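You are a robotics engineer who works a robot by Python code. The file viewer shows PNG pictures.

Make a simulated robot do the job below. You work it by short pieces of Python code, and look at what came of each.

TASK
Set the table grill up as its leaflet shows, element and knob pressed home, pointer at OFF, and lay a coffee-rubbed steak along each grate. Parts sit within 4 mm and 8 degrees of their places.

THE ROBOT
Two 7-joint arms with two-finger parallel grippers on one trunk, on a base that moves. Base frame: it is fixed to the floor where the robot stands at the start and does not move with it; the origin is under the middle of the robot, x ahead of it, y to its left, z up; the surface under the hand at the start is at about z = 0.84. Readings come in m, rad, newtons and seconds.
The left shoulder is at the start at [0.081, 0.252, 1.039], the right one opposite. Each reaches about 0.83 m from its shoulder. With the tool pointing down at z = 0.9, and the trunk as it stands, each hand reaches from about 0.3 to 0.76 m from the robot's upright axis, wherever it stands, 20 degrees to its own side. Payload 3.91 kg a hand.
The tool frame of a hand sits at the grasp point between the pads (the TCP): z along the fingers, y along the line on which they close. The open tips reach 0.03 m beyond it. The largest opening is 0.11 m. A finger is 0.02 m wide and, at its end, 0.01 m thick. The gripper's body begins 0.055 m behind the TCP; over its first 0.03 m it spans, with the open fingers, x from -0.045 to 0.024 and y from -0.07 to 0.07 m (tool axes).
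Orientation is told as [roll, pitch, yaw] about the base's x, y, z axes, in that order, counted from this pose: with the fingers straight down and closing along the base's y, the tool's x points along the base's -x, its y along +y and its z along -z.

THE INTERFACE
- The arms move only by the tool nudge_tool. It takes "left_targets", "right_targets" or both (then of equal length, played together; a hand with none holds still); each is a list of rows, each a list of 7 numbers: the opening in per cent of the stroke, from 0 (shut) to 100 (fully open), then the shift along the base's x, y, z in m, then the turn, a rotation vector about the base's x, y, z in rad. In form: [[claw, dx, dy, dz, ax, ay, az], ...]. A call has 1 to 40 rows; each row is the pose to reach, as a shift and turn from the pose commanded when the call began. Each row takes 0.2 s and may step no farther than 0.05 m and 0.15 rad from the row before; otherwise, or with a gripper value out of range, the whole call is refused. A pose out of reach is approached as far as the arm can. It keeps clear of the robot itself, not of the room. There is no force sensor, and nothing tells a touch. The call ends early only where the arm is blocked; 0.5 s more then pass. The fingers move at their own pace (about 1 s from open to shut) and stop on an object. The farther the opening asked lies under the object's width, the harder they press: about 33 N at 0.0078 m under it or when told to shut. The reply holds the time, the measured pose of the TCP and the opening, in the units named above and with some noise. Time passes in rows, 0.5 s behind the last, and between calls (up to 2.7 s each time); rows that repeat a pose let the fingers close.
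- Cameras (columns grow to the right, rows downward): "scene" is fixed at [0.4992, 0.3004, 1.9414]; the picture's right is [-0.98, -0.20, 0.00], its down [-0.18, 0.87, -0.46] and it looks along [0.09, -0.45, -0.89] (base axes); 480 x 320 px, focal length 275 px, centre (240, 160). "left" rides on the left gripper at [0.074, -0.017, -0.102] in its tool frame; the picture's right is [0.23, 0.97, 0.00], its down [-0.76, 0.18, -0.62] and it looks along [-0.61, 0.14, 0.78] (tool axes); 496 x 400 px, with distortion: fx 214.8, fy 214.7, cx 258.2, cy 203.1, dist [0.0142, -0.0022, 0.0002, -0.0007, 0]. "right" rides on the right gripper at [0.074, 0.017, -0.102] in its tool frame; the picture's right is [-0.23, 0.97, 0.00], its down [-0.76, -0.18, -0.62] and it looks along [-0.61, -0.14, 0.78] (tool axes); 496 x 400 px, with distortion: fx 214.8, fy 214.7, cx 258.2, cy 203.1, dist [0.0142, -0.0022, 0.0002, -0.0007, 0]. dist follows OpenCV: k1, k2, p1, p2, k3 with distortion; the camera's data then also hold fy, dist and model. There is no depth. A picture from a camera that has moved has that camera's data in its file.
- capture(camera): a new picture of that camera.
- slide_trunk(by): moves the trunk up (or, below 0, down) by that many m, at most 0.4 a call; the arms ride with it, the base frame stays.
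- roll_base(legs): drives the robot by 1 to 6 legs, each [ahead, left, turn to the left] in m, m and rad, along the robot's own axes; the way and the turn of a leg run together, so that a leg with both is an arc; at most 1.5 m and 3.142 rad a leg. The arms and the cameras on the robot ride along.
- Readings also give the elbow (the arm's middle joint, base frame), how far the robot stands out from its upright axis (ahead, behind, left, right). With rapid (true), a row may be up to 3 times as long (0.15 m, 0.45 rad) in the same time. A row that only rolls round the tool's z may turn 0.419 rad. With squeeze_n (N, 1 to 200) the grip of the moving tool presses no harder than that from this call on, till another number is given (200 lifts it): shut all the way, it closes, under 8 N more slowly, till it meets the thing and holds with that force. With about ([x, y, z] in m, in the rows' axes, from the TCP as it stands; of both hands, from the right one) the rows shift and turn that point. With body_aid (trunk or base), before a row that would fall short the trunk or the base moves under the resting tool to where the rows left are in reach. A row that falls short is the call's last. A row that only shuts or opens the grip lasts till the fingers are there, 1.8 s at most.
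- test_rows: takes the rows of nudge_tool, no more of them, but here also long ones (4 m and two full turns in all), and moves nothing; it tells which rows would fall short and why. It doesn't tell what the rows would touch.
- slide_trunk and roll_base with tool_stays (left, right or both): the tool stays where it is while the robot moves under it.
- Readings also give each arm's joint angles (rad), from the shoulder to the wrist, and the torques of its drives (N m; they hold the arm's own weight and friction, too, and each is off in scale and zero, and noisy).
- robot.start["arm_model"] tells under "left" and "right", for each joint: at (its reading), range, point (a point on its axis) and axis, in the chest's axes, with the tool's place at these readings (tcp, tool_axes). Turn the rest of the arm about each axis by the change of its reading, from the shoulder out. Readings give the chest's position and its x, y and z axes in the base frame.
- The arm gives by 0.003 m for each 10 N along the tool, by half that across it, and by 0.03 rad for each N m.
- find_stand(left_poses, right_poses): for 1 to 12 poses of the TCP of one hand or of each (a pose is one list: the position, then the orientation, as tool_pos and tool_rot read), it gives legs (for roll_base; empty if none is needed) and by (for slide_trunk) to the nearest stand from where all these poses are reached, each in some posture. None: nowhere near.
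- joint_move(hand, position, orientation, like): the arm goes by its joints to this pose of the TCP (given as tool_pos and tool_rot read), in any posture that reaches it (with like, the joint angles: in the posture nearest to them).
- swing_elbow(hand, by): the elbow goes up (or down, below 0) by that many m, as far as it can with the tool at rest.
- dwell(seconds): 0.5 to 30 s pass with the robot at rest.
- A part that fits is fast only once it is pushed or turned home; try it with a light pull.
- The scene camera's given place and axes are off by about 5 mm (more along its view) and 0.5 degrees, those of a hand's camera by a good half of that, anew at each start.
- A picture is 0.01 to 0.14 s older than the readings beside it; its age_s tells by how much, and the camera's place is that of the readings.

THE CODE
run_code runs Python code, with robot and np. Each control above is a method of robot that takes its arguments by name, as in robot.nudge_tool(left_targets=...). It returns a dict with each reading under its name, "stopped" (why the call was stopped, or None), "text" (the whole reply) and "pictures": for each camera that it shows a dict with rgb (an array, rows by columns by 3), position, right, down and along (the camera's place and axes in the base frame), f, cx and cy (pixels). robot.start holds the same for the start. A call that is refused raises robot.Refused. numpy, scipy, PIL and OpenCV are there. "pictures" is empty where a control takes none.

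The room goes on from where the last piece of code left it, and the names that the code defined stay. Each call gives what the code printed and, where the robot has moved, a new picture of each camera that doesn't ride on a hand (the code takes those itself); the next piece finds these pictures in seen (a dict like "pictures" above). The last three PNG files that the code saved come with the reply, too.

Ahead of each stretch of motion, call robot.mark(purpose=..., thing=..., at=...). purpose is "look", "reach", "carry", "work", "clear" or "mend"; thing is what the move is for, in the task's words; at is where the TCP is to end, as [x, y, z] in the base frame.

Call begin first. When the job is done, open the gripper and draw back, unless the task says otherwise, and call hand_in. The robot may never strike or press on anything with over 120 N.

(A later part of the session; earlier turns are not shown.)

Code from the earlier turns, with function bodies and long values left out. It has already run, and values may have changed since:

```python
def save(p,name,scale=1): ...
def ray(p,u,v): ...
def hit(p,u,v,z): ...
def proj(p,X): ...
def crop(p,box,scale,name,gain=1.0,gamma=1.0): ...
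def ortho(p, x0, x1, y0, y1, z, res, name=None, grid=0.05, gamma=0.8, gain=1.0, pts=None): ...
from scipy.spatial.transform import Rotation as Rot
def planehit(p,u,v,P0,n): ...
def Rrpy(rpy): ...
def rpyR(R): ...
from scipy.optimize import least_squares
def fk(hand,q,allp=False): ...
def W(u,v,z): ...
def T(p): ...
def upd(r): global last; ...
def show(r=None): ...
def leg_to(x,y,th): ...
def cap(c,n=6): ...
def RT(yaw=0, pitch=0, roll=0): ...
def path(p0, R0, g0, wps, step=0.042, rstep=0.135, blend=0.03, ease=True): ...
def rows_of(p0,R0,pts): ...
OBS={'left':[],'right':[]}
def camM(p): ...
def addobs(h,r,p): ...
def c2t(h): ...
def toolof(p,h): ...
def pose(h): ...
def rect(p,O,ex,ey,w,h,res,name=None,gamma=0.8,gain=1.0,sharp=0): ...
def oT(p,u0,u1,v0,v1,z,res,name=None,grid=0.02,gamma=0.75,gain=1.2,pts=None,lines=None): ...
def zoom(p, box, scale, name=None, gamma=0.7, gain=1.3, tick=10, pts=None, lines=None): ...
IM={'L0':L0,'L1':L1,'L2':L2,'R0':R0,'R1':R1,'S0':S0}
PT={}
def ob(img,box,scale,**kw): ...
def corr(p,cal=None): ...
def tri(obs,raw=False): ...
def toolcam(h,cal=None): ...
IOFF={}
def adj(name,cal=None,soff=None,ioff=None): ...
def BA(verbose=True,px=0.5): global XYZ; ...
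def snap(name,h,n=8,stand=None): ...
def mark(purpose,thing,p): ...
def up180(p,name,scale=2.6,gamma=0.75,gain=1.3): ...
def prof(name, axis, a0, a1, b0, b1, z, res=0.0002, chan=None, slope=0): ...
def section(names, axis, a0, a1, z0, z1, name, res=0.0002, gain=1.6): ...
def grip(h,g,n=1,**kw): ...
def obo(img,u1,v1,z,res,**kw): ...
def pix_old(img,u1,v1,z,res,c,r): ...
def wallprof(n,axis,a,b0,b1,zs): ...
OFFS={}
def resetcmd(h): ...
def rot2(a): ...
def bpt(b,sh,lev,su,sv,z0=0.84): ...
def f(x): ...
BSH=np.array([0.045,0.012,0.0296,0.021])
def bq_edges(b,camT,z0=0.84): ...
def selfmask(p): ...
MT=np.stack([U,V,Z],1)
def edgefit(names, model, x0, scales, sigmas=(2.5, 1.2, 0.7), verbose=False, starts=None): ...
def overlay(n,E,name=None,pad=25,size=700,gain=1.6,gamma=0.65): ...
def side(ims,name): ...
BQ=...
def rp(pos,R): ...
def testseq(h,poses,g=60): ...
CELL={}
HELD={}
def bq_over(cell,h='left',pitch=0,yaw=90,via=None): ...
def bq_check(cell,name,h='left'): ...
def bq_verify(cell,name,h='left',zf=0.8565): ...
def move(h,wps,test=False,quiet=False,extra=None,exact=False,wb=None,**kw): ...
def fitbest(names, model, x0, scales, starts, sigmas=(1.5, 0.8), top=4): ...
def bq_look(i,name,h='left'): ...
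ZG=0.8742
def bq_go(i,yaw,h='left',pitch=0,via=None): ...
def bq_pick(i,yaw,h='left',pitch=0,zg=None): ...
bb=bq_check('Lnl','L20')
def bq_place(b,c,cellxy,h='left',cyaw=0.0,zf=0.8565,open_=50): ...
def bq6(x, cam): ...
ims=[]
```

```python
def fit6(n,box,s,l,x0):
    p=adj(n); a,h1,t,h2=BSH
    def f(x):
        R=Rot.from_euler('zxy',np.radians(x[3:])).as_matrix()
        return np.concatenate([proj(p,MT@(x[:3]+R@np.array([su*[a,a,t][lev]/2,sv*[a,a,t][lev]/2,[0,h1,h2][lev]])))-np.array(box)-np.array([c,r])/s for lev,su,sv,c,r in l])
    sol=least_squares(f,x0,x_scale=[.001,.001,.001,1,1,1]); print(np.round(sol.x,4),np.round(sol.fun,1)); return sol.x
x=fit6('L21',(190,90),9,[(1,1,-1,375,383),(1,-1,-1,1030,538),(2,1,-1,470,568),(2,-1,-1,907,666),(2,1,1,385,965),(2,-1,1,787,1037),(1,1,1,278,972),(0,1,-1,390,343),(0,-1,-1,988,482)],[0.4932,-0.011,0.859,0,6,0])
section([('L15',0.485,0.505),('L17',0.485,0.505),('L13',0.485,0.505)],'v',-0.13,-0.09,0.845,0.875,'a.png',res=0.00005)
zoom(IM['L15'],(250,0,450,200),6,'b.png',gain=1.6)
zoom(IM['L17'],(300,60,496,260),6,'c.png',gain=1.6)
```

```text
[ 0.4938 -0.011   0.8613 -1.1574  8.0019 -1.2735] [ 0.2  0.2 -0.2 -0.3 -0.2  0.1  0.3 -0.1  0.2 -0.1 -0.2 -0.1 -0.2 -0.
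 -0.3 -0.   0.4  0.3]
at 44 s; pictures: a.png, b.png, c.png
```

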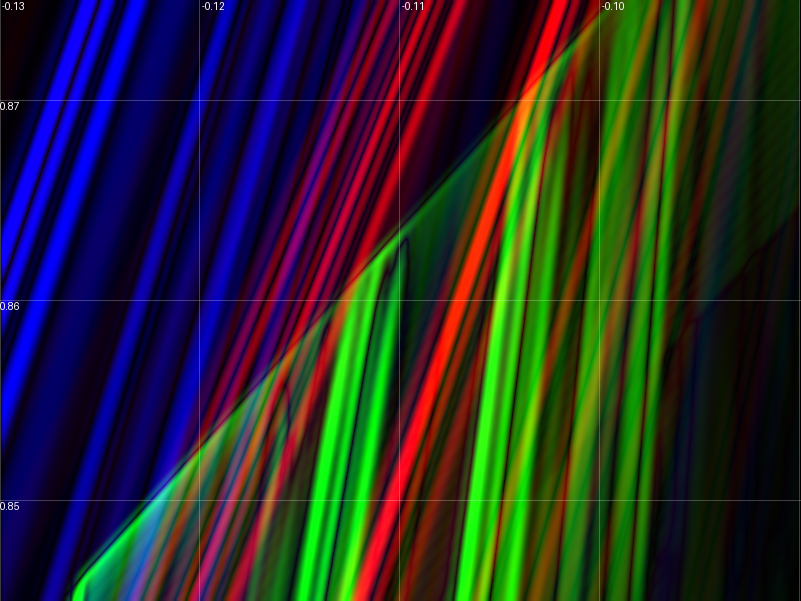

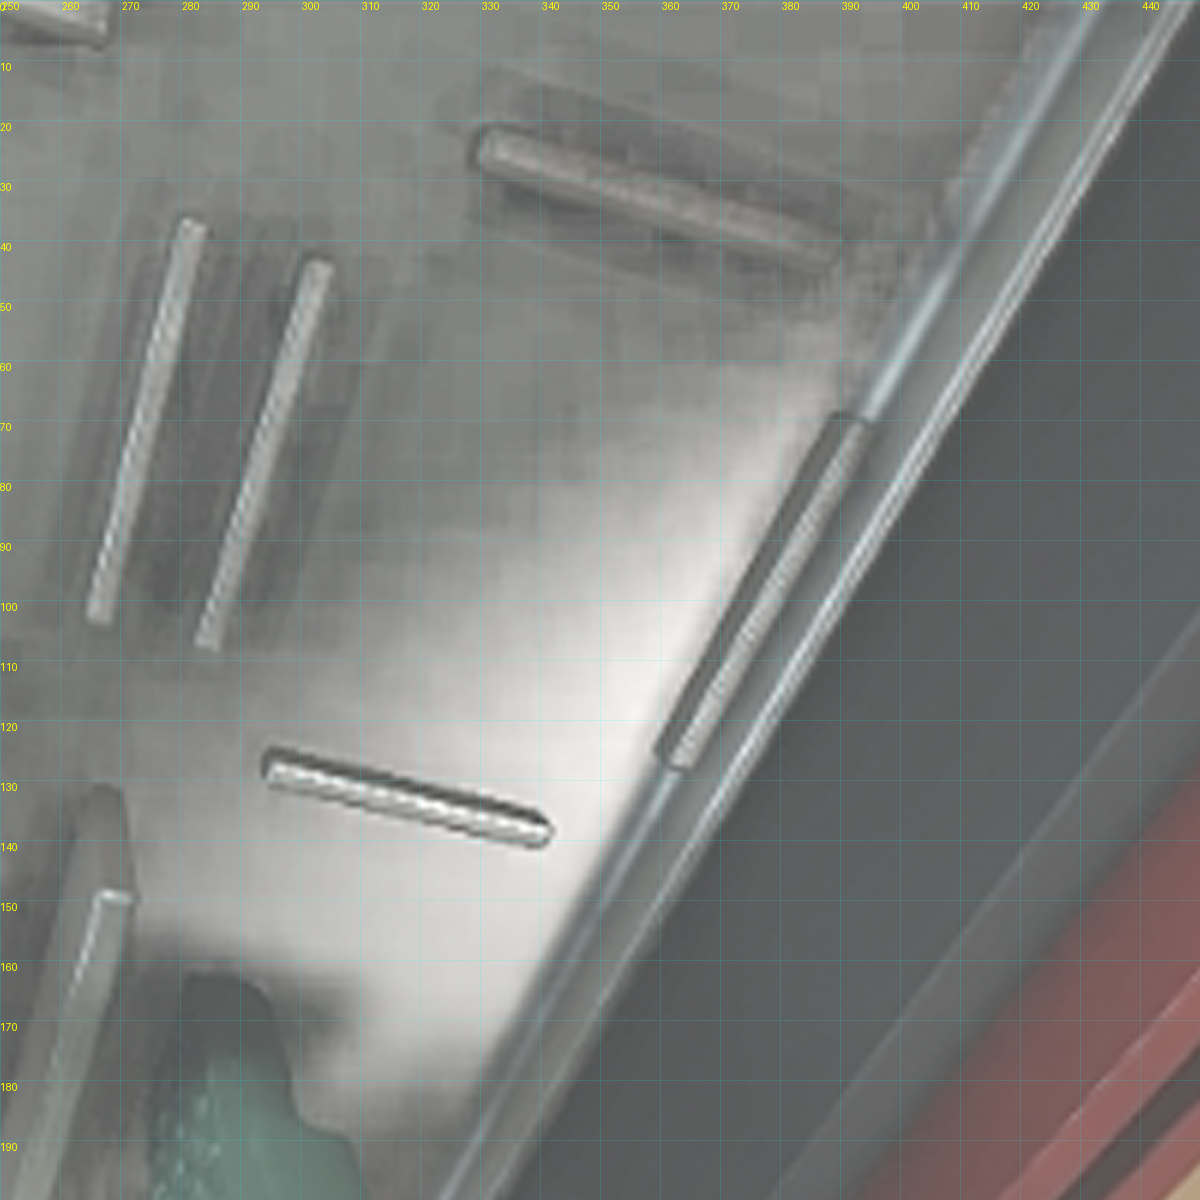

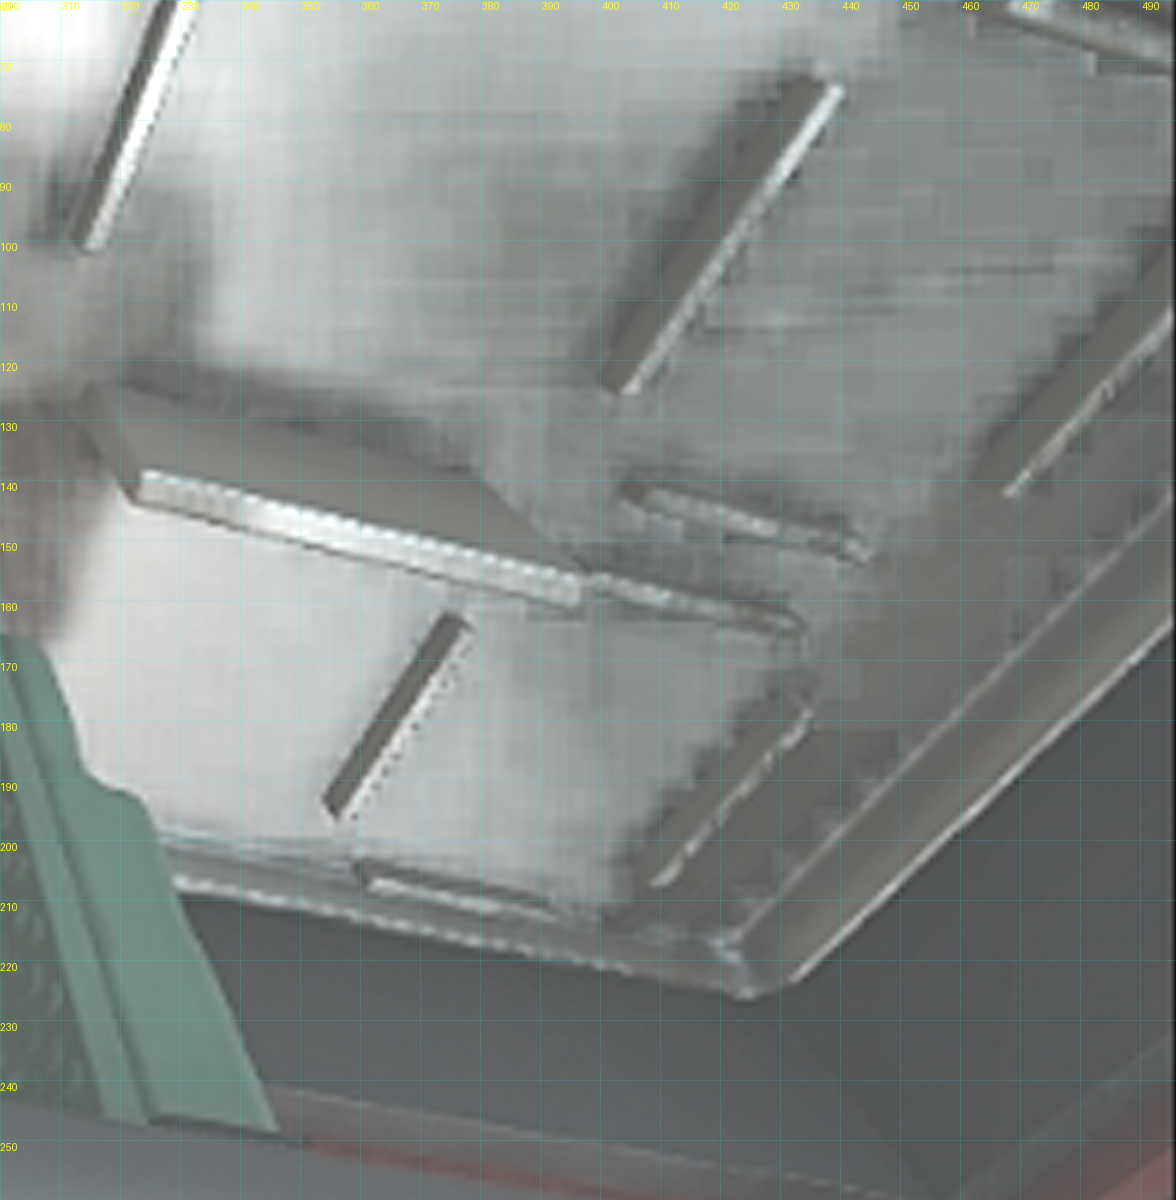

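```python
print(c2t('left')[0],len(OBS['left']),np.std([o[0] for o in OBS['left']],0))
zoom(IM['L16'],(60,0,230,100),8,'a.png',gain=1.8)
zoom(IM['L16'],(280,0,496,110),7,'b.png',gain=1.6)
zoom(IM['L20'],(0,60,260,220),6,'c.png',gain=1.6)
```

```text
[ 0.07332544 -0.01733825 -0.10307051] 23 [0.0007828  0.00084981 0.00083617]
at 44 s; pictures: a.png, b.png, c.png
```

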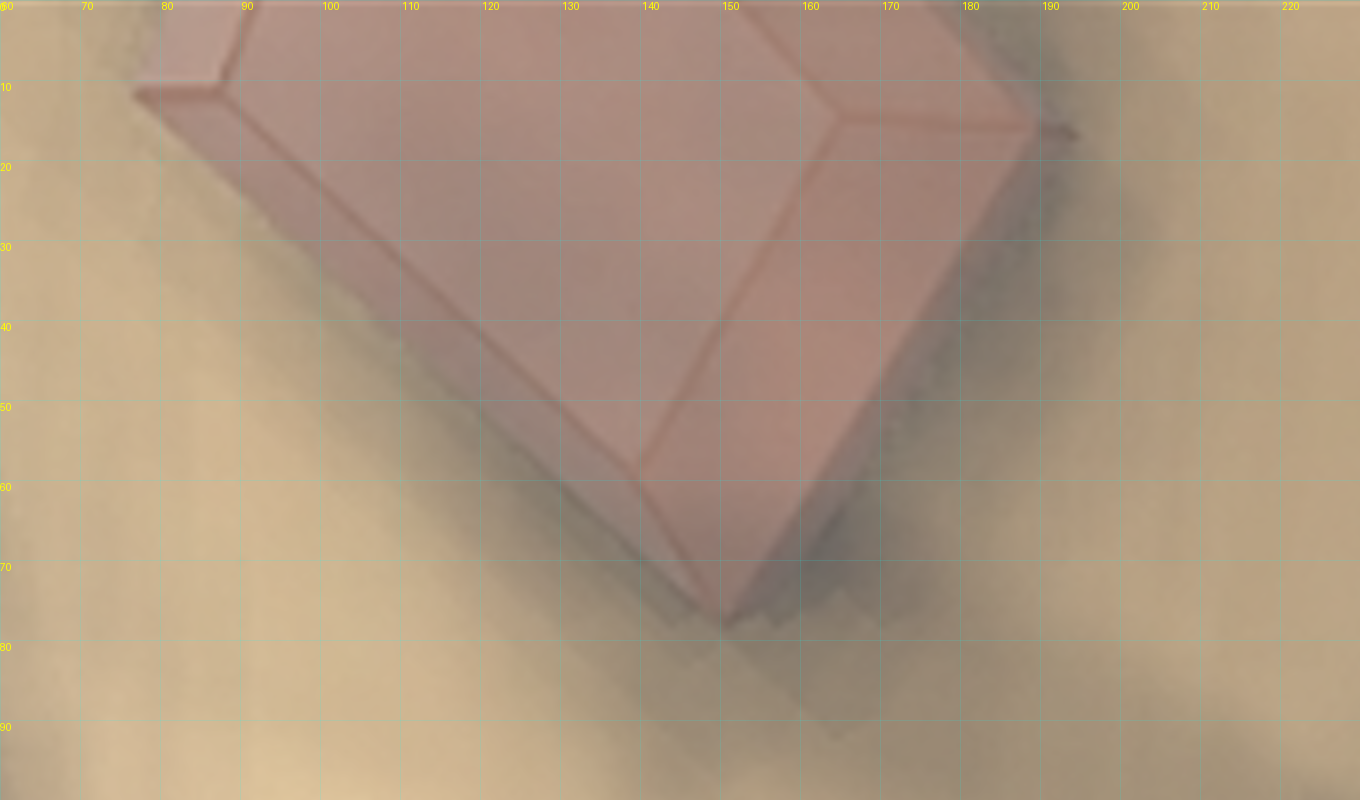

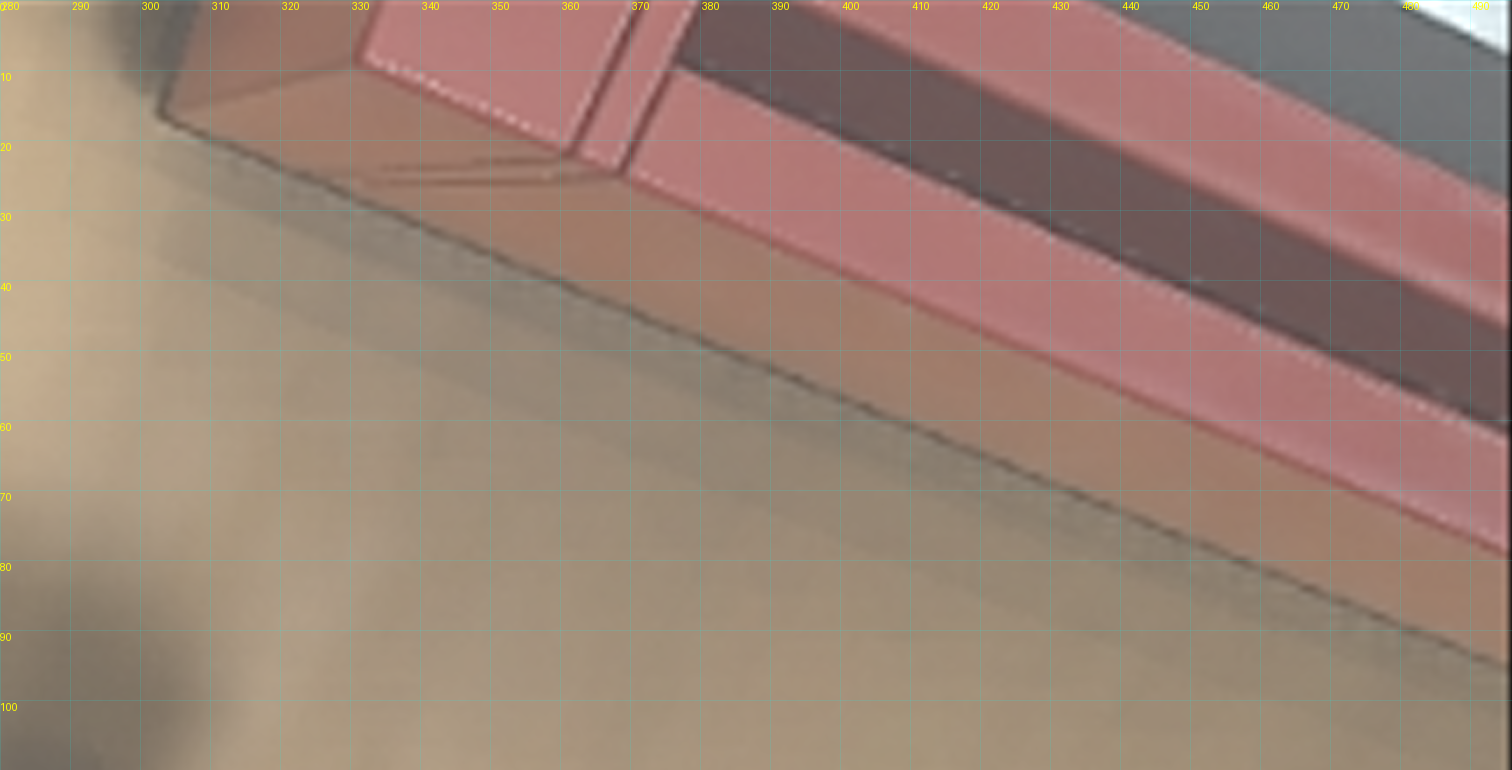

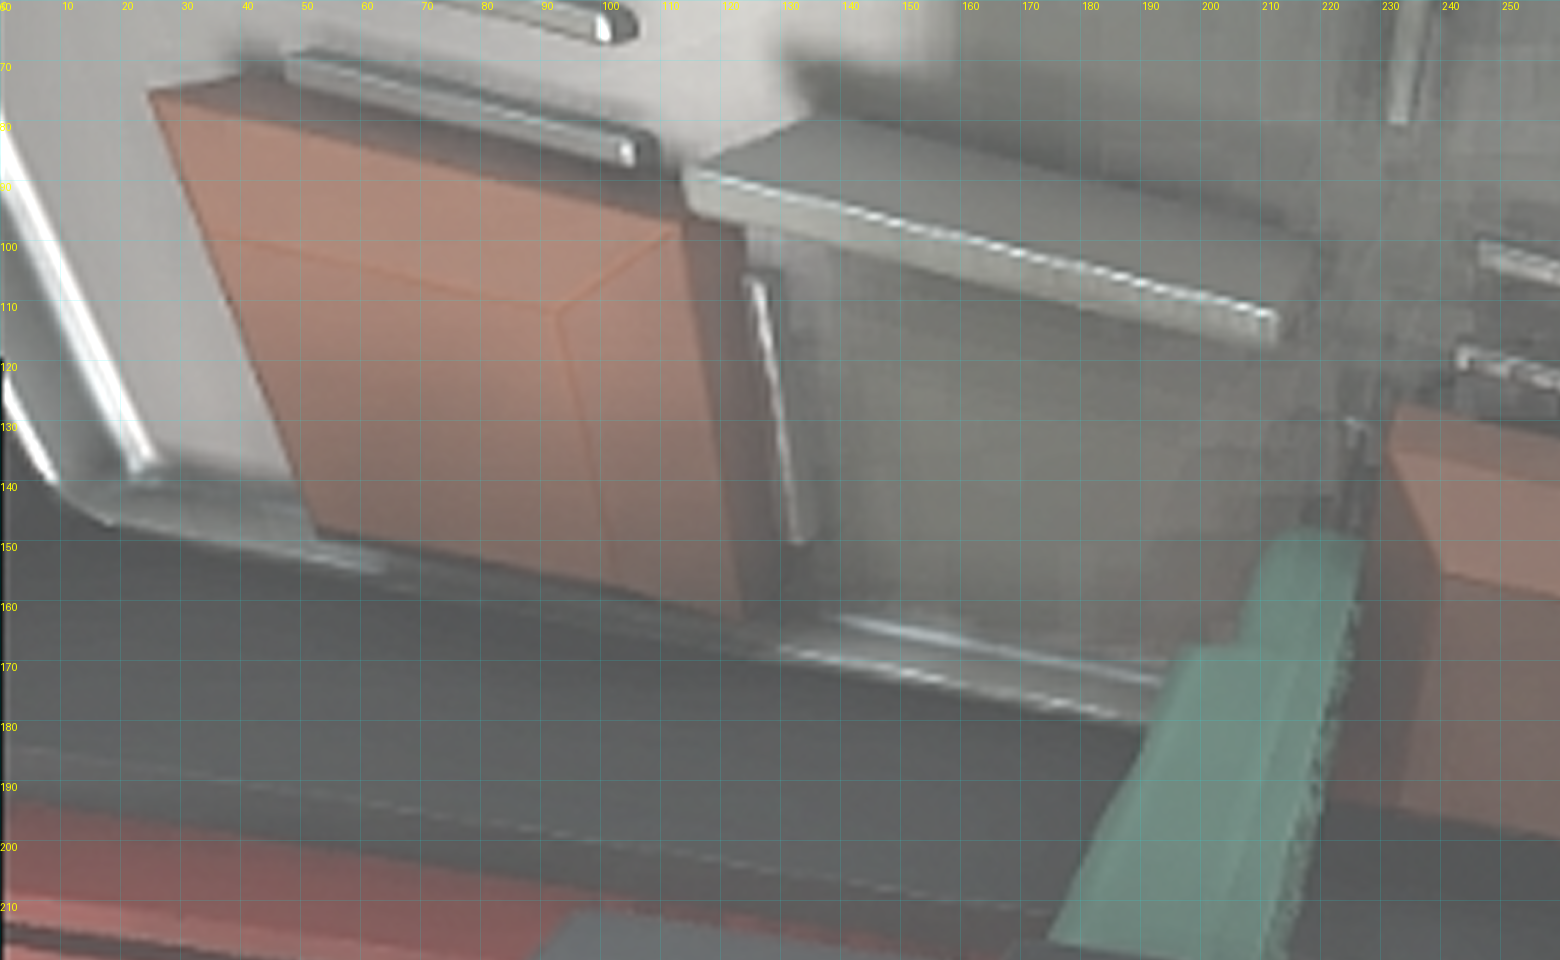

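```python
ob('L16',(60,0),8,b2mPP=(133,94),b2tPP=(222,93),b2mNP=(722,625),b2tNP=(640,470),b2mNN=(1040,128),b2tNN=(843,119))
ob('L3',(130,0),10,b2mNN=(288,53),b2tNN=(335,257),b2mNP=(762,382),b2tNP=(644,453),b2mPP=(631,724),b2tPP=(565,681))
ob('L16',(280,0),7,gtFL=(357,62),gbFL=(160,117))
ob('L15',(250,0),6,qfinN=(116,895),qniR=(270,768),qniL=(547,836),qsF=(680,765),qcRF=(98,622),qcRN=(194,221),qcLN=(320,261),qnoR=(482,147))
ob('L17',(300,60),6,qfinN=(580,592),qfinF=(140,487),qniR=(465,622),qniL=(341,815),qsF=(371,884),qcRF=(642,495),qcRN=(873,556),qcLN=(803,626),qnoR=(812,708))
ob('L20',(0,60),6,qfinN=(1278,329),qfinF=(686,190),qcRF=(1480,251),qniR=(1354,422),pb1mPN=(147,92),pb1mNN=(683,222),pb1tNN=(555,314),pb1mNP=(742,618))
ob('L21',(190,90),9,qfinN=(183,275),qcRF=(521,147),qcRN=(985,250),qcLN=(927,408),qniR=(322,417))
# corners of the first placed briquette in L18 from its edge fit
x18=[0.609,-0.0151,0.8581,-0.62,-0.6,0.58]; Rb=Rot.from_euler('zxy',np.radians(x18[3:])).as_matrix()
for k,(lev,su,sv) in dict(pb1mPN=(1,1,-1),pb1mNN=(1,-1,-1),pb1tNN=(2,-1,-1),pb1mNP=(1,-1,1)).items():
    s=[0,0.045,0.0296][lev]/2; PT[k]['L18']=proj(adj('L18'),MT@(np.array(x18[:3])+Rb@[su*s,sv*s,[0,0.012,0.021][lev]]))
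BA(verbose=['b2','q','pb','gt','n','m1','pi','slot'])
print({k:np.round(v*1000,1) for k,v in IOFF.items()})
```

```text
left [ 0.2 -1.3 -1.1 -5.6 -2.4 -1.9]
right [ 0.9 -0.5  0.4 -5.   3.8  1.1]
scene [ 0. -0. -0.  0.  0.  0.]
stands {0: array([0. , 0.4, 0.5])} a 0.0094 cost 52.9
slotLn [0.4324 0.0319 0.9129] {'L0': 0.1, 'R0': 0.2}
gtFL [0.6883 0.0399 0.9105] {'R0': 0.3, 'L1': 0.5, 'L16': 0.1}
slotRn [ 0.4326 -0.2494  0.913 ] {'R0': 0.0, 'R1': 0.0}
slotRf [ 0.6715 -0.2492  0.9123] {'R0': 0.0, 'L1': 0.0}
slotLf [0.6749 0.034  0.9063] {'R0': 0.5, 'L1': 0.3}
piN [ 0.5236 -0.3163  0.8814] {'R0': 0.2, 'R1': 0.3, 'L1': 0.3, 'L7': 0.3}
piF [ 0.5794 -0.315   0.884 ] {'R0': 0.6, 'R1': 0.7, 'L1': 0.5, 'L7': 0.7, 'L8': 0.3}
notchF [ 0.577  -0.2349  0.8842] {'R0': 0.4, 'R1': 0.8, 'L1': 0.2}
m1rLni [0.4532 0.1538 0.8453] {'L4': 0.1, 'L5': 0.1}
m1rRni [0.4558 0.091  0.8441] {'L4': 0.1, 'L5': 0.1}
m1cL [0.4446 0.1277 0.8454] {'L4': 0.0, 'L5': 0.0}
m1cR [0.445  0.1167 0.8453] {'L4': 0.0, 'L5': 0.0}
nN1 [ 0.5247 -0.2539  0.9171] {'L8': 0.3, 'L7': 0.5}
nN2 [ 0.5243 -0.2492  0.9183] {'L8': 0.3, 'L7': 0.4}
nF1 [ 0.5774 -0.2554  0.9148] {'L8': 0.4, 'L7': 0.6}
nF2 [ 0.5758 -0.2501  0.9169] {'L8': 0.4, 'L7': 0.5}
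b2mPP [0.8131 0.0767 0.8529] {'L16': 0.2, 'L3': 0.4}
b2tPP [0.8023 0.0737 0.8613] {'L16': 0.2, 'L3': 0.3}
b2mNP [0.7739 0.0988 0.8525] {'L16': 0.2, 'L3': 0.2}
b2tNP [0.7769 0.0879 0.8604] {'L16': 0.1, 'L3': 0.2}
b2mNN [0.7517 0.0594 0.8522] {'L16': 0.0, 'L3': 0.0}
b2tNN [0.7622 0.0625 0.8618] {'L16': 0.0, 'L3': 0.0}
qfinN [ 0.5273 -0.0447  0.8834] {'L15': 0.2, 'L17': 0.5, 'L20': 0.2, 'L21': 0.3}
qniR [ 0.5203 -0.0289  0.8606] {'L15': 0.6, 'L17': 0.8, 'L20': 0.7, 'L21': 0.4}
qniL [0.5202 0.0022 0.861 ] {'L15': 0.1, 'L17': 0.2}
qsF [0.51   0.0118 0.8617] {'L15': 0.2, 'L17': 0.2}
qcRF [ 0.5101 -0.0498  0.8609] {'L15': 0.3, 'L17': 0.3, 'L20': 0.5, 'L21': 0.4}
qcRN [ 0.4788 -0.0499  0.8615] {'L15': 0.2, 'L17': 0.7, 'L21': 0.7}
qcLN [ 0.479  -0.0389  0.8609] {'L15': 0.1, 'L17': 0.2, 'L21': 0.3}
qnoR [ 0.4694 -0.029   0.8613] {'L15': 0.0, 'L17': 0.0}
qfinF [ 0.5781 -0.0452  0.8854] {'L17': 0.2, 'L20': 0.1}
pb1mPN [ 0.632  -0.0379  0.8717] {'L20': 0.3, 'L18': 0.3}
pb1mNN [ 0.5868 -0.0372  0.871 ] {'L20': 0.1, 'L18': 0.1}
pb1tNN [ 0.5948 -0.0294  0.8805] {'L20': 0.4, 'L18': 0.4}
pb1mNP [0.5877 0.0071 0.872 ] {'L20': 0.2, 'L18': 0.2}
{'L0': array([ 0. ,  0.1,  0.1,  0.1, -0.1,  0.1]), 'L1': array([ 0.6, -0.3,  0.3, -0.5, -0.6,  0.1]), 'R0': array([-0. , -0.1,  0. , -0.2,  0. , -0.1]), 'R1': array([ 0.1,  0.1,  0.1,  0.1, -0.3,  0.1]), 'L4': array([-0.1,  0.1, -0.2, -0. ,  0.2,  0.1]), 'L7': array([-0.2, -0.2, -0.1, -0. ,  0.2, -0.3]), 'L5': array([-0. , -0.1,  0. , -0. ,  0. , -0. ]), 'L11': array([-0. , -0.1, -0. , -0.1,  0. , -0.1]), 'L15': array([ 0.1,  0.1,  0.1,  0.1, -0.1, -0. ]), 'L16': array([ 0.2,  0.1,  0.1,  0. , -0.2,  0. ]), 'L17': array([-0.2, -0.7, -0.1, -0.2,  0.1,  0.2]), 'L18': array([ 0.2,  0.5,  0.2,  0.2, -0.1, -0. ]), 'L20': array([-0.2, -0. , -0.1, -0. ,  0.2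, -0.1]), 'L21': array([ 0.1, -0. , -0.1, -0.1, -0.1, -0. ]), 'L3': array([-0.3, -0. , -0.1,  0.1,  0.3, -0.1]), 'L8': array([-0.1,  0.5, -0.2,  0.3,  0.1,  0.1])}
at 44 s; pictures: none, as the robot has not moved
```

```python
x=fit6('L21',(190,90),9,[(1,1,-1,375,383),(1,-1,-1,1030,538),(2,1,-1,470,568),(2,-1,-1,907,666),(2,1,1,385,965),(2,-1,1,787,1037),(1,1,1,278,972),(0,1,-1,390,343),(0,-1,-1,988,482)],[0.4932,-0.011,0.859,0,6,0])
OFFS['left']=OFFS['left'][:-1]
p0,R0_=pose('left'); print(T(p0))
mark('mend','the briquette caught on a rib',p0+W(0,-0.0035,0.004))
move('left',[(W(0.4943,T(p0)[1],0.8955),None,49,0.01)],wb=1.0)
grip('left',0,squeeze_n=15)
L22=snap('L22','left'); print(T(pose('left')[0]))
zoom(L22,(190,90,330,220),9,'b.png',tick=10,gain=2.2,gamma=0.8)
```

```text
[ 0.4946 -0.0117  0.8621 -1.2158  7.9279 -1.3686] [ 0.2  0.2 -0.2 -0.3 -0.2  0.1  0.3 -0.1  0.2 -0.1 -0.2 -0.1 -0.2 -0.
 -0.3 -0.   0.4  0.3]
[ 0.49432074 -0.01010263  0.89170585]
left 2 rows t 44.7 T [ 0.4941 -0.012   0.8964] err mm [-0.2 -1.9  0.9] off [-0.9 -2.2  2.3] roterr [0.01 0.04 0.08] w 0.0542 elbowT [0.602 0.277 1.124] 
   q [2.421, 0.293, -1.658, 2.143, -1.363, 1.433, 0.443] tau [14.16, 1.43, 7.59, -1.8, -0.02, 0.01, 0.01]
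left grip 0 w 0.0454 t 45.7 None
[ 0.49422902 -0.01195503  0.89652242]
at 46 s; pictures: scene, b.png
```

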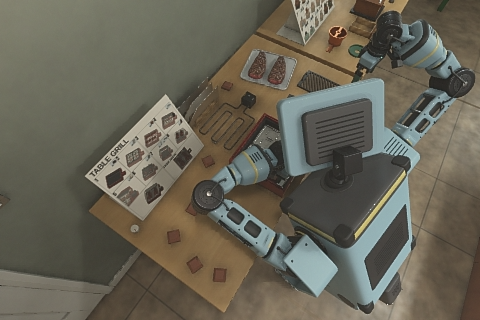

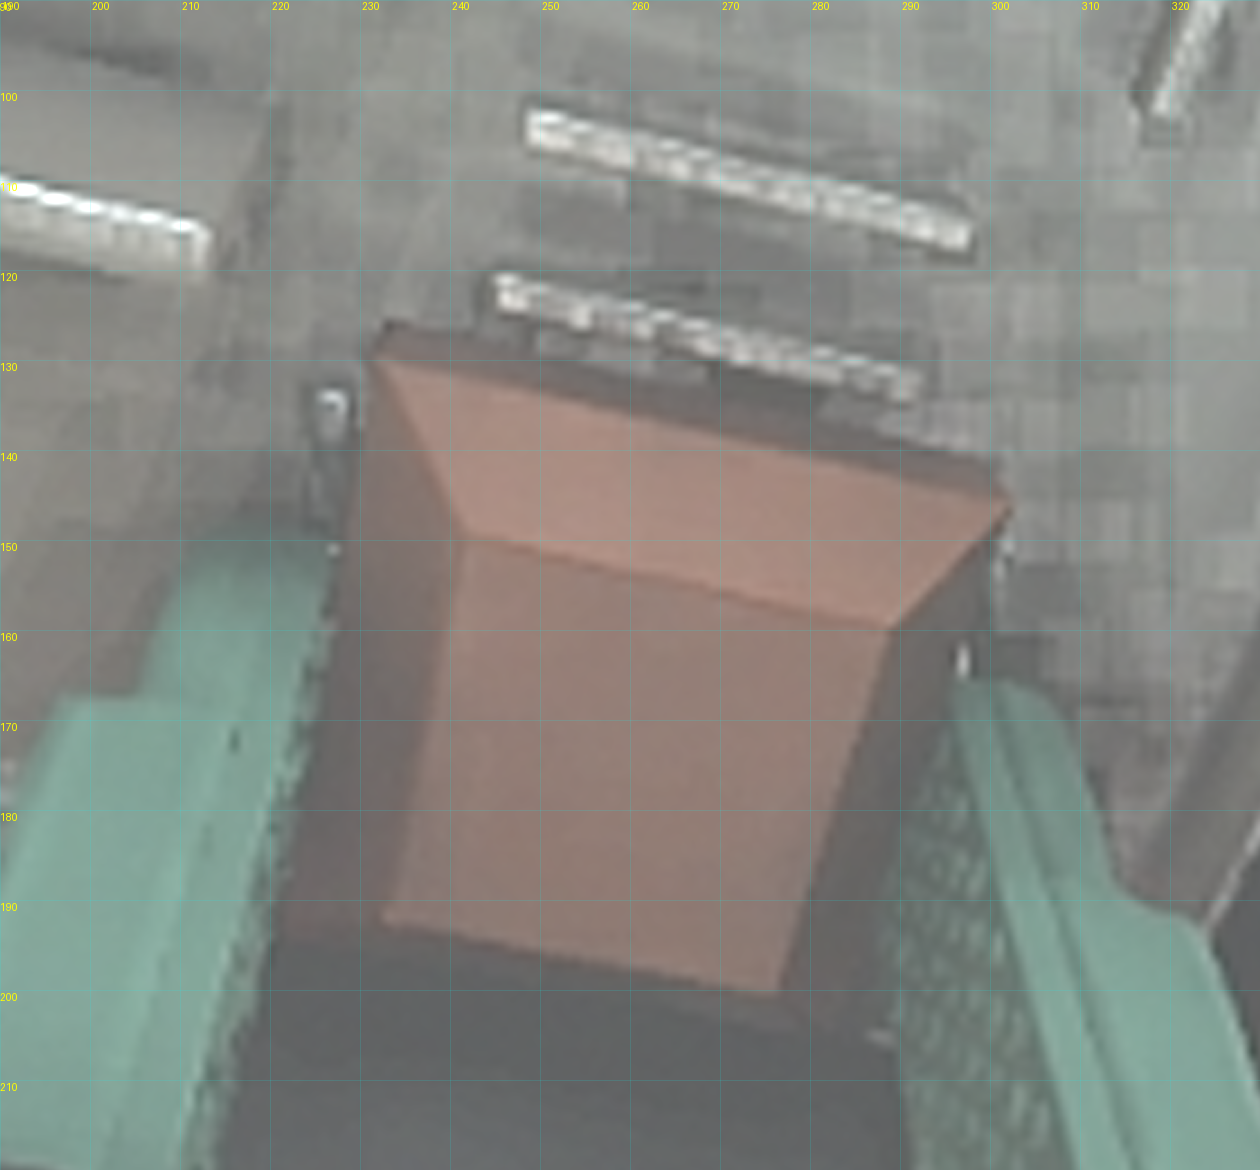

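```python
p0,R0_=pose('left')
move('left',[(p0+W(0.0003,-0.0037,0.0),None,0,0.01)],wb=1.0)
grip('left',50,squeeze_n=200)
L23=snap('L23','left')
x,res=fitbest(['L23'],bq6,[0.4946,-0.015,0.859,0,0,0],[0.001,0.001,0.002,2,3,3],[(0,0,0,0,0,0),(0,0.002,0.002,0,8,0),(0,0,0.003,0,8,0)],sigmas=(1.2,0.7)); print(np.round(res,4),np.round(x,4))
zoom(L23,(190,90,330,220),9,'b.png',tick=10,gain=2.2,gamma=0.8)
```

```text
left 2 rows t 46.4 T [ 0.4952 -0.0135  0.8973] err mm [0.6 2.1 0.8] off [-0.2 -0.1  3.2] roterr [-0.   -0.03 -0.12] w 0.0454 elbowT [0.604 0.272 1.122] 
   q [2.419, 0.284, -1.658, 2.133, -1.363, 1.435, 0.44] tau [13.6, 0.6, 6.86, -2.2, -0.16, -0.2, 0.0]
left grip 50 w 0.0554 t 47.0 None
[[ 0.4942 -0.0151  0.8589 -0.1481 -0.0242  0.8348]
 [ 0.4942 -0.0151  0.859  -0.1679 -0.0651  0.7718]
 [ 0.4942 -0.0151  0.859  -0.2019 -0.0645  0.6947]] [ 0.4942 -0.0151  0.859  -0.204  -0.05    0.6965]
at 47 s; pictures: scene, b.png
```

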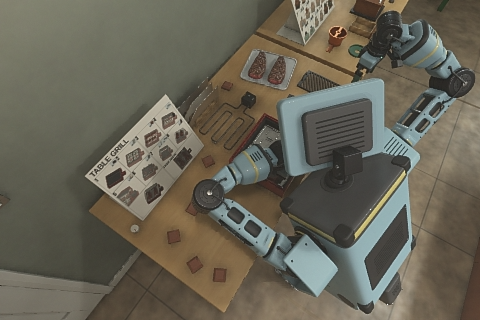

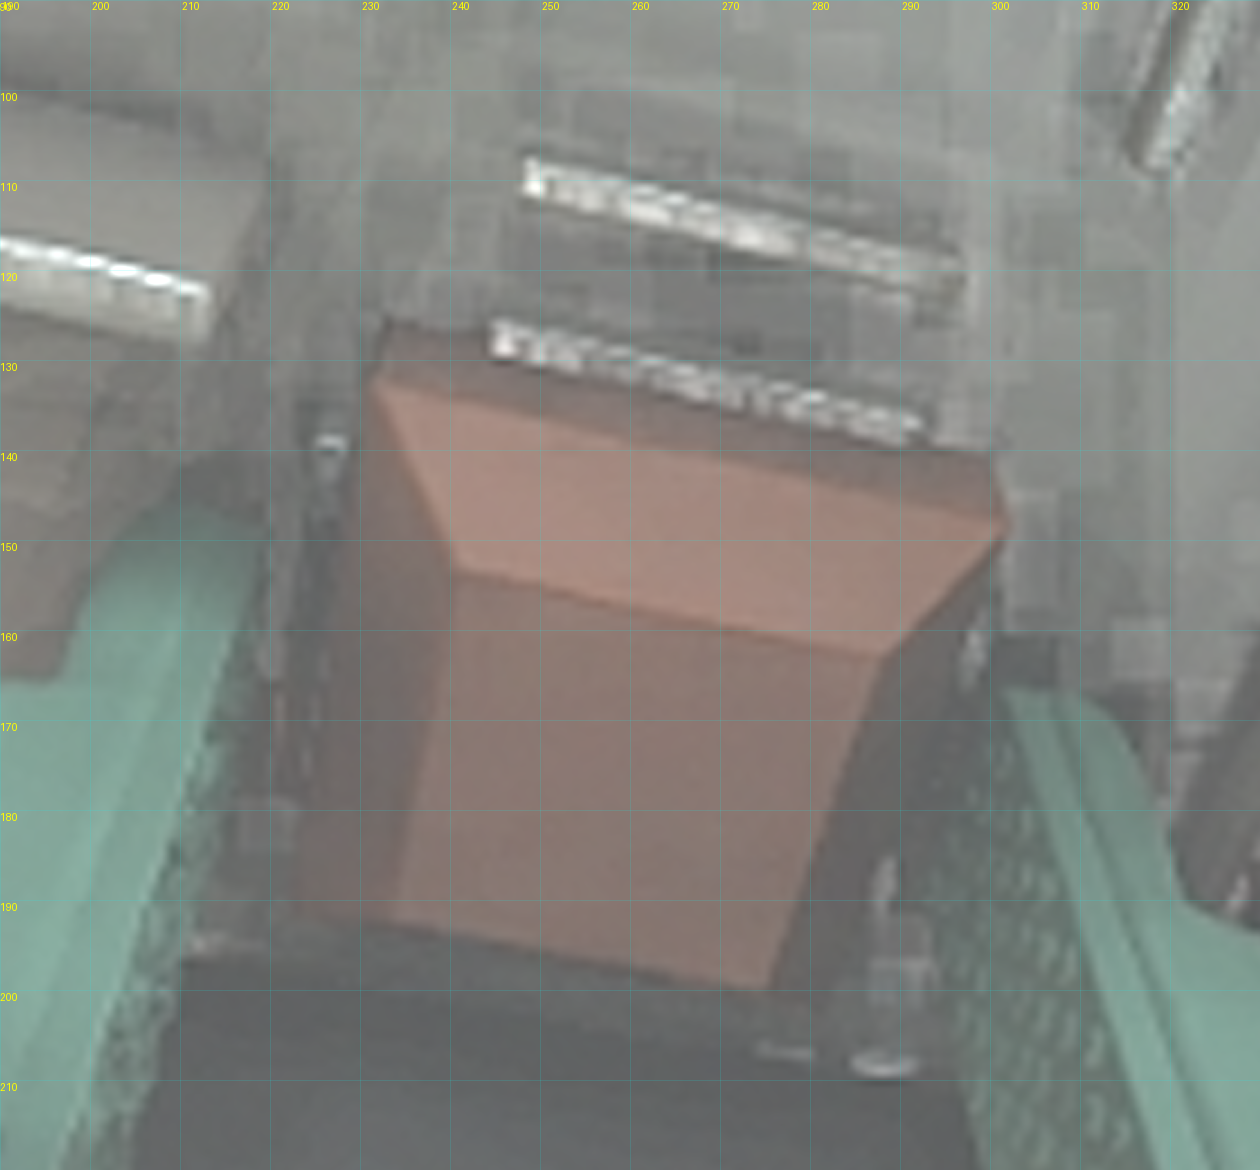

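```python
OFFS['left']=OFFS['left'][:-2]
ZF=0.859; ZG=0.875; WB=0.25
def setcells(nm,uc,vc,yaw=0):
    for a,su in (('f',1),('n',-1)):
        for c,sv in (('l',1),('r',-1)): CELL[nm+a+c]=np.array([uc,vc])+rot2(yaw)@np.array([su*0.0577,sv*0.031])
setcells('L',0.5524,-0.0445); setcells('R',0.5505,-0.1722)
def ribs():
    ln=[]
    for k,q in CELL.items():
        for s in (1,-1): ln+=[[(q[0]+s*0.0254,q[1]-0.016),(q[0]+s*0.0254,q[1]+0.016)],[(q[0]-0.016,q[1]+s*0.0254),(q[0]+0.016,q[1]+s*0.0254)]]
    return ln
oT(adj('L13'),0.46,0.68,-0.25,-0.1,0.862,0.0002,'b.png',grid=0.01,gain=1.4,lines=ribs())
oT(adj('L15'),0.46,0.64,-0.2,0.03,0.862,0.0002,'c.png',grid=0.01,gain=1.4,lines=ribs())
bq_go(4,BQ[4][2]+90); bq_look(4,'L24')
```

```text
left 12 rows t 50.0 T [0.7039 0.2803 0.9131] err mm [-0.5  0.6  0.1] off [-1.3 -0.4  1.1] roterr [ 0.24  0.   -0.06] w 0.0684 elbowT [0.506 0.514 1.077] 
   q [2.381, 1.096, -1.669, 1.861, -1.445, 1.644, -0.531] tau [14.11, -1.81, 8.13, -0.63, 0.01, 0.05, 0.1]
briquette 4 [0.7042 0.2799 5.3821] shift mm [-0.1  0.2] yaws [np.float64(5.4), np.float64(5.4), np.float64(5.4), np.float64(5.4), np.float64(5.4)]
at 50 s; pictures: scene, b.png, c.png, a.png
```

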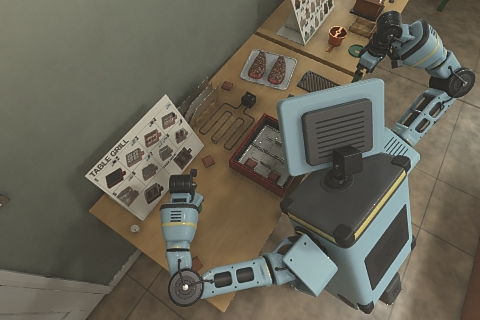

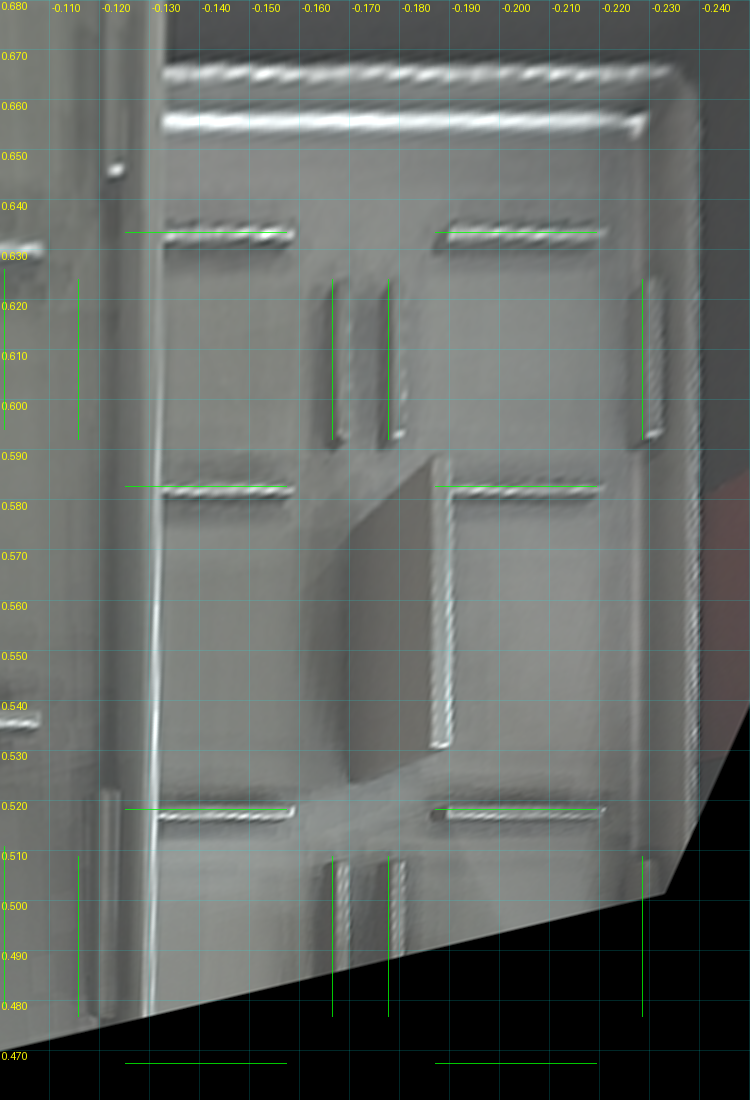

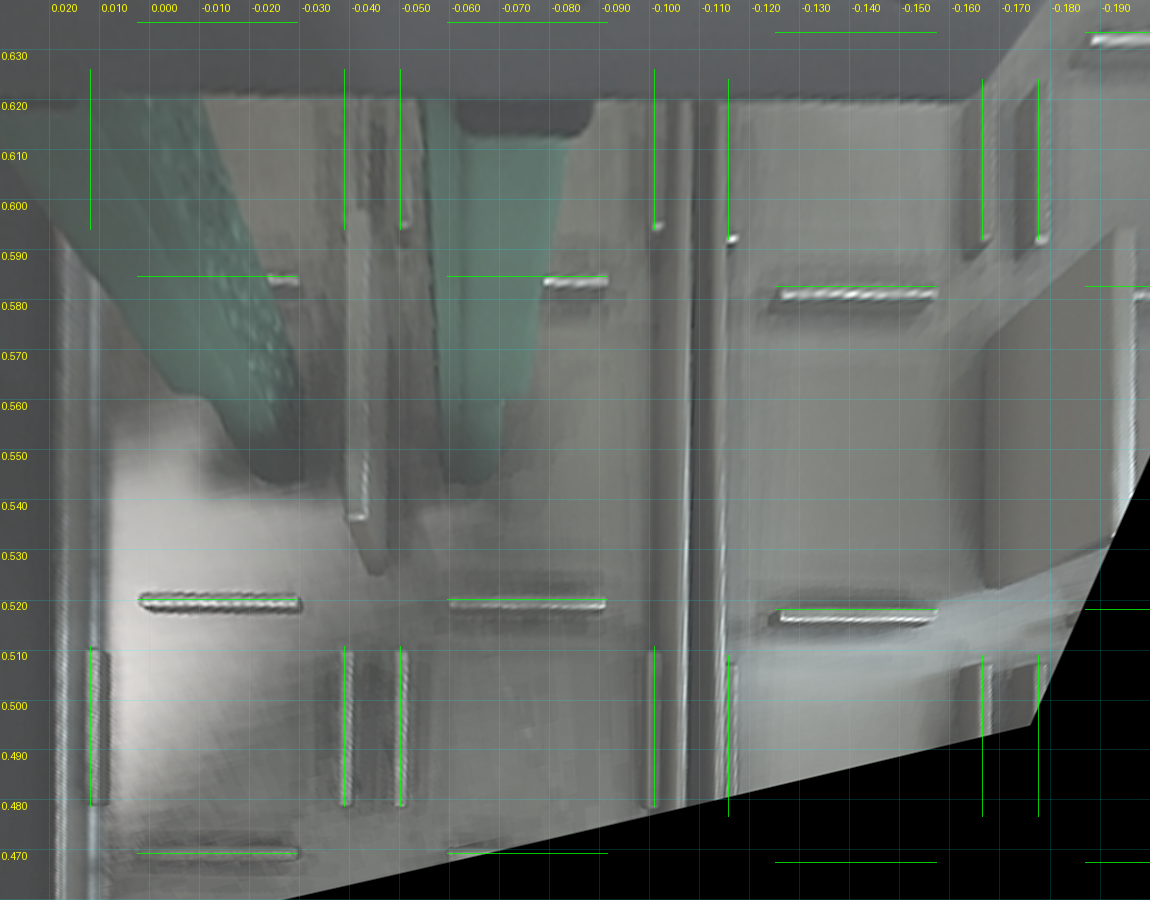

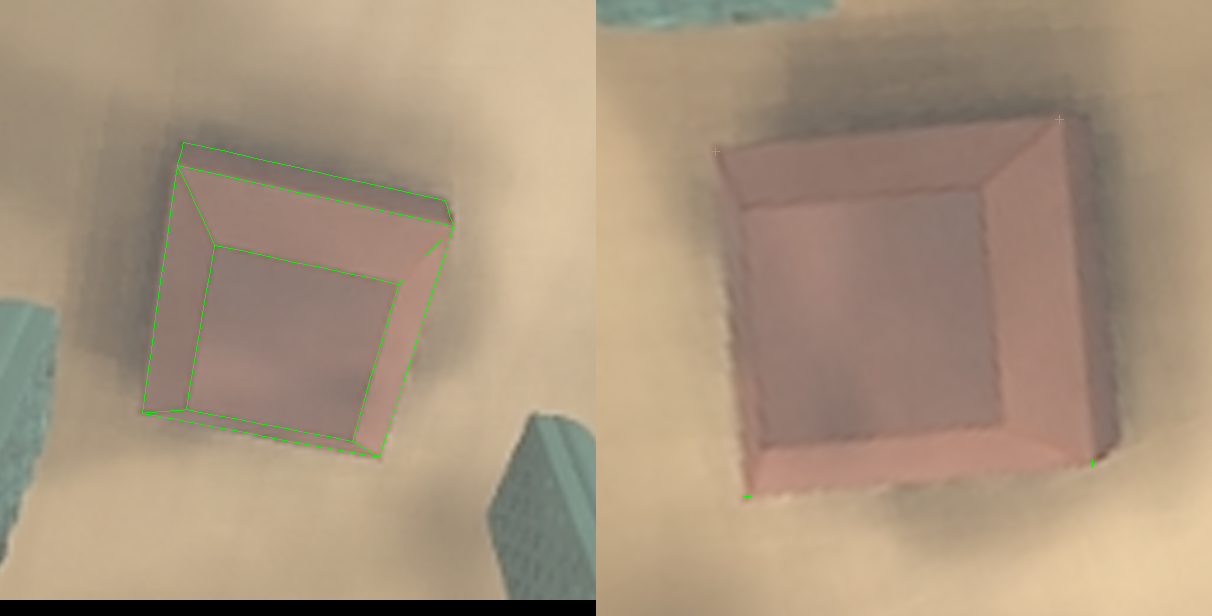

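```python
setcells('L',0.5520,-0.0448); setcells('R',0.5497,-0.1732)
def bq_over(cell,h='left',pitch=0,yaw=90,via=None):
    pg,Rg=pose(h); c=CELL[cell]; R=RT(yaw,pitch); tp=W(c[0],c[1],ZF)-R@HELD[h]
    mark('carry','a briquette',tp); zc=0.962
    d=(tp-pg)*[1,1,0]; dn=d/np.linalg.norm(d); Rm=lambda f:Rot.from_rotvec(Rot.from_matrix(R@Rg.T).as_rotvec()*f).as_matrix()@Rg
    w=[(pg+dn*0.004+[0,0,0.045],Rg,0,0.035),(np.r_[(pg+dn*0.03)[:2],zc],Rm(0.15),0)]
    if via is not None: w+=[(v_,Rm(0.5),0) for v_ in via]
    w+=[(np.r_[(tp-dn*0.008)[:2],zc-0.003],R,0),(tp+[0,0,0.045],R,0,0.035),(tp+[0,0,0.012],R,0,0.02)]
    move(h,w)
def bq_check(cell,name,h='left'):
    p=snap(name,h); pt,Rt=toolof(p,h); c=T(pt+Rt@HELD[h]); yv=T(Rt[:,1]); yaw=(np.degrees(np.arctan2(yv[1],yv[0]))+45)%90-45
    x,res=fitbest([name],bq6,[c[0],c[1],c[2],yaw,0,0],[0.001,0.001,0.002,2,3,3],[(0,0,0,0,0,0),(0,0.002,0,2,0,0),(0,-0.002,0,-2,0,0)],sigmas=(1.2,0.7))
    print('held briquette predicted',np.round(c,4),round(yaw,1),'seen',np.round(x,4),'cell',np.round(CELL[cell],4))
    a=overlay(name,bq6(x,T(adj(name)['position'])),pad=40,size=500); cc=CELL[cell]
    o=oT(adj(name),0.45,0.655,cc[1]-0.11,cc[1]+0.07,0.862,0.00022,grid=0.01,gain=1.4,lines=ribs())
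    side([o,a],'a.png'); return [x[0],x[1],x[3]],x[:3]
def bq_place(b,c,cellxy,h='left',cyaw=0.0,open_=50):
    pt,Rt=pose(h); Rz=Rot.from_euler('z',np.radians(cyaw-b[2])).as_matrix(); B=W(b[0],b[1],c[2])
    tp=W(cellxy[0],cellxy[1],ZF+0.0003)+Rz@(pt-B); R=Rz@Rt
    move(h,[(tp+[0,0,0.007],R,0,0.01),(tp,R,0,0.008)])
    dz=pose(h)[0][2]-tp[2]
    if dz>0.0027: print('HIGH by',dz,'- not released'); OFFS[h]=OFFS[h][:-1]; return False
    mark('clear','a briquette',tp+[0,0,0.06]); grip(h,open_); return True
def bq_verify(cell,name,h='left'):
    snap(name,h); cc=CELL[cell]
    x,res=fitbest([name],bq6,[cc[0],cc[1],ZF,0,0,0],[0.001,0.001,0.002,2,3,3],[(0,0,0,0,0,0),(0,0.002,0.003,0,8,0),(0,-0.002,0.003,0,-8,0),(0.002,0,0.003,0,0,-8),(-0.002,0,0.003,0,0,8)],sigmas=(1.2,0.7))
    print('placed',cell,np.round(x,4),'off mm',np.round(1000*(x[:2]-cc),1))
    side([overlay(name,bq6(x,T(adj(name)['position'])),pad=30,size=600),zoom(IM[name],(190,90,330,220),5,tick=0,gain=2.2,gamma=0.8)],'b.png')
    return abs(x[2]-ZF)<0.002 and abs(x[4])<3 and abs(x[5])<3
bq_pick(4,BQ[4][2]+90); bq_over('Lfr'); bb=bq_check('Lfr','L25')
```

```text
left 3 rows t 50.8 T [0.7051 0.2808 0.8769] err mm [0.9 0.9 1.9] off [ 0.1 -0.1  2.8] roterr [-0.13 -0.24 -0.06] w 0.0605 elbowT [0.504 0.515 1.06 ] 
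   q [2.309, 1.108, -1.688, 1.876, -1.503, 1.566, -0.515] tau [13.51, -0.53, 8.19, -0.12, -0.02, -0.12, -0.01]
left grip 0 w 0.0453 t 51.8 None
in hand [0.0008 0.     0.037 ] moved on closing [-0.1  0.1  0.1]
left 14 rows t 55.0 T [ 0.6079 -0.0761  0.9068] err mm [-1.8 -1.1 -1.2] off [-2.3 -1.9  0.3] roterr [ 0.08 -0.    0.17] w 0.0453 elbowT [0.602 0.231 1.108] 
   q [2.361, 0.166, -1.651, 1.623, -1.368, 1.518, 0.075] tau [17.54, 1.83, 8.05, -2.01, 0.01, -0.03, -0.01]
held briquette predicted [ 0.6079 -0.0768  0.8698] 0.2 seen [ 0.6088 -0.0785  0.8733 -0.6197  0.5976 -1.2547] cell [ 0.6097 -0.0758]
at 55 s; pictures: scene, a.png
```

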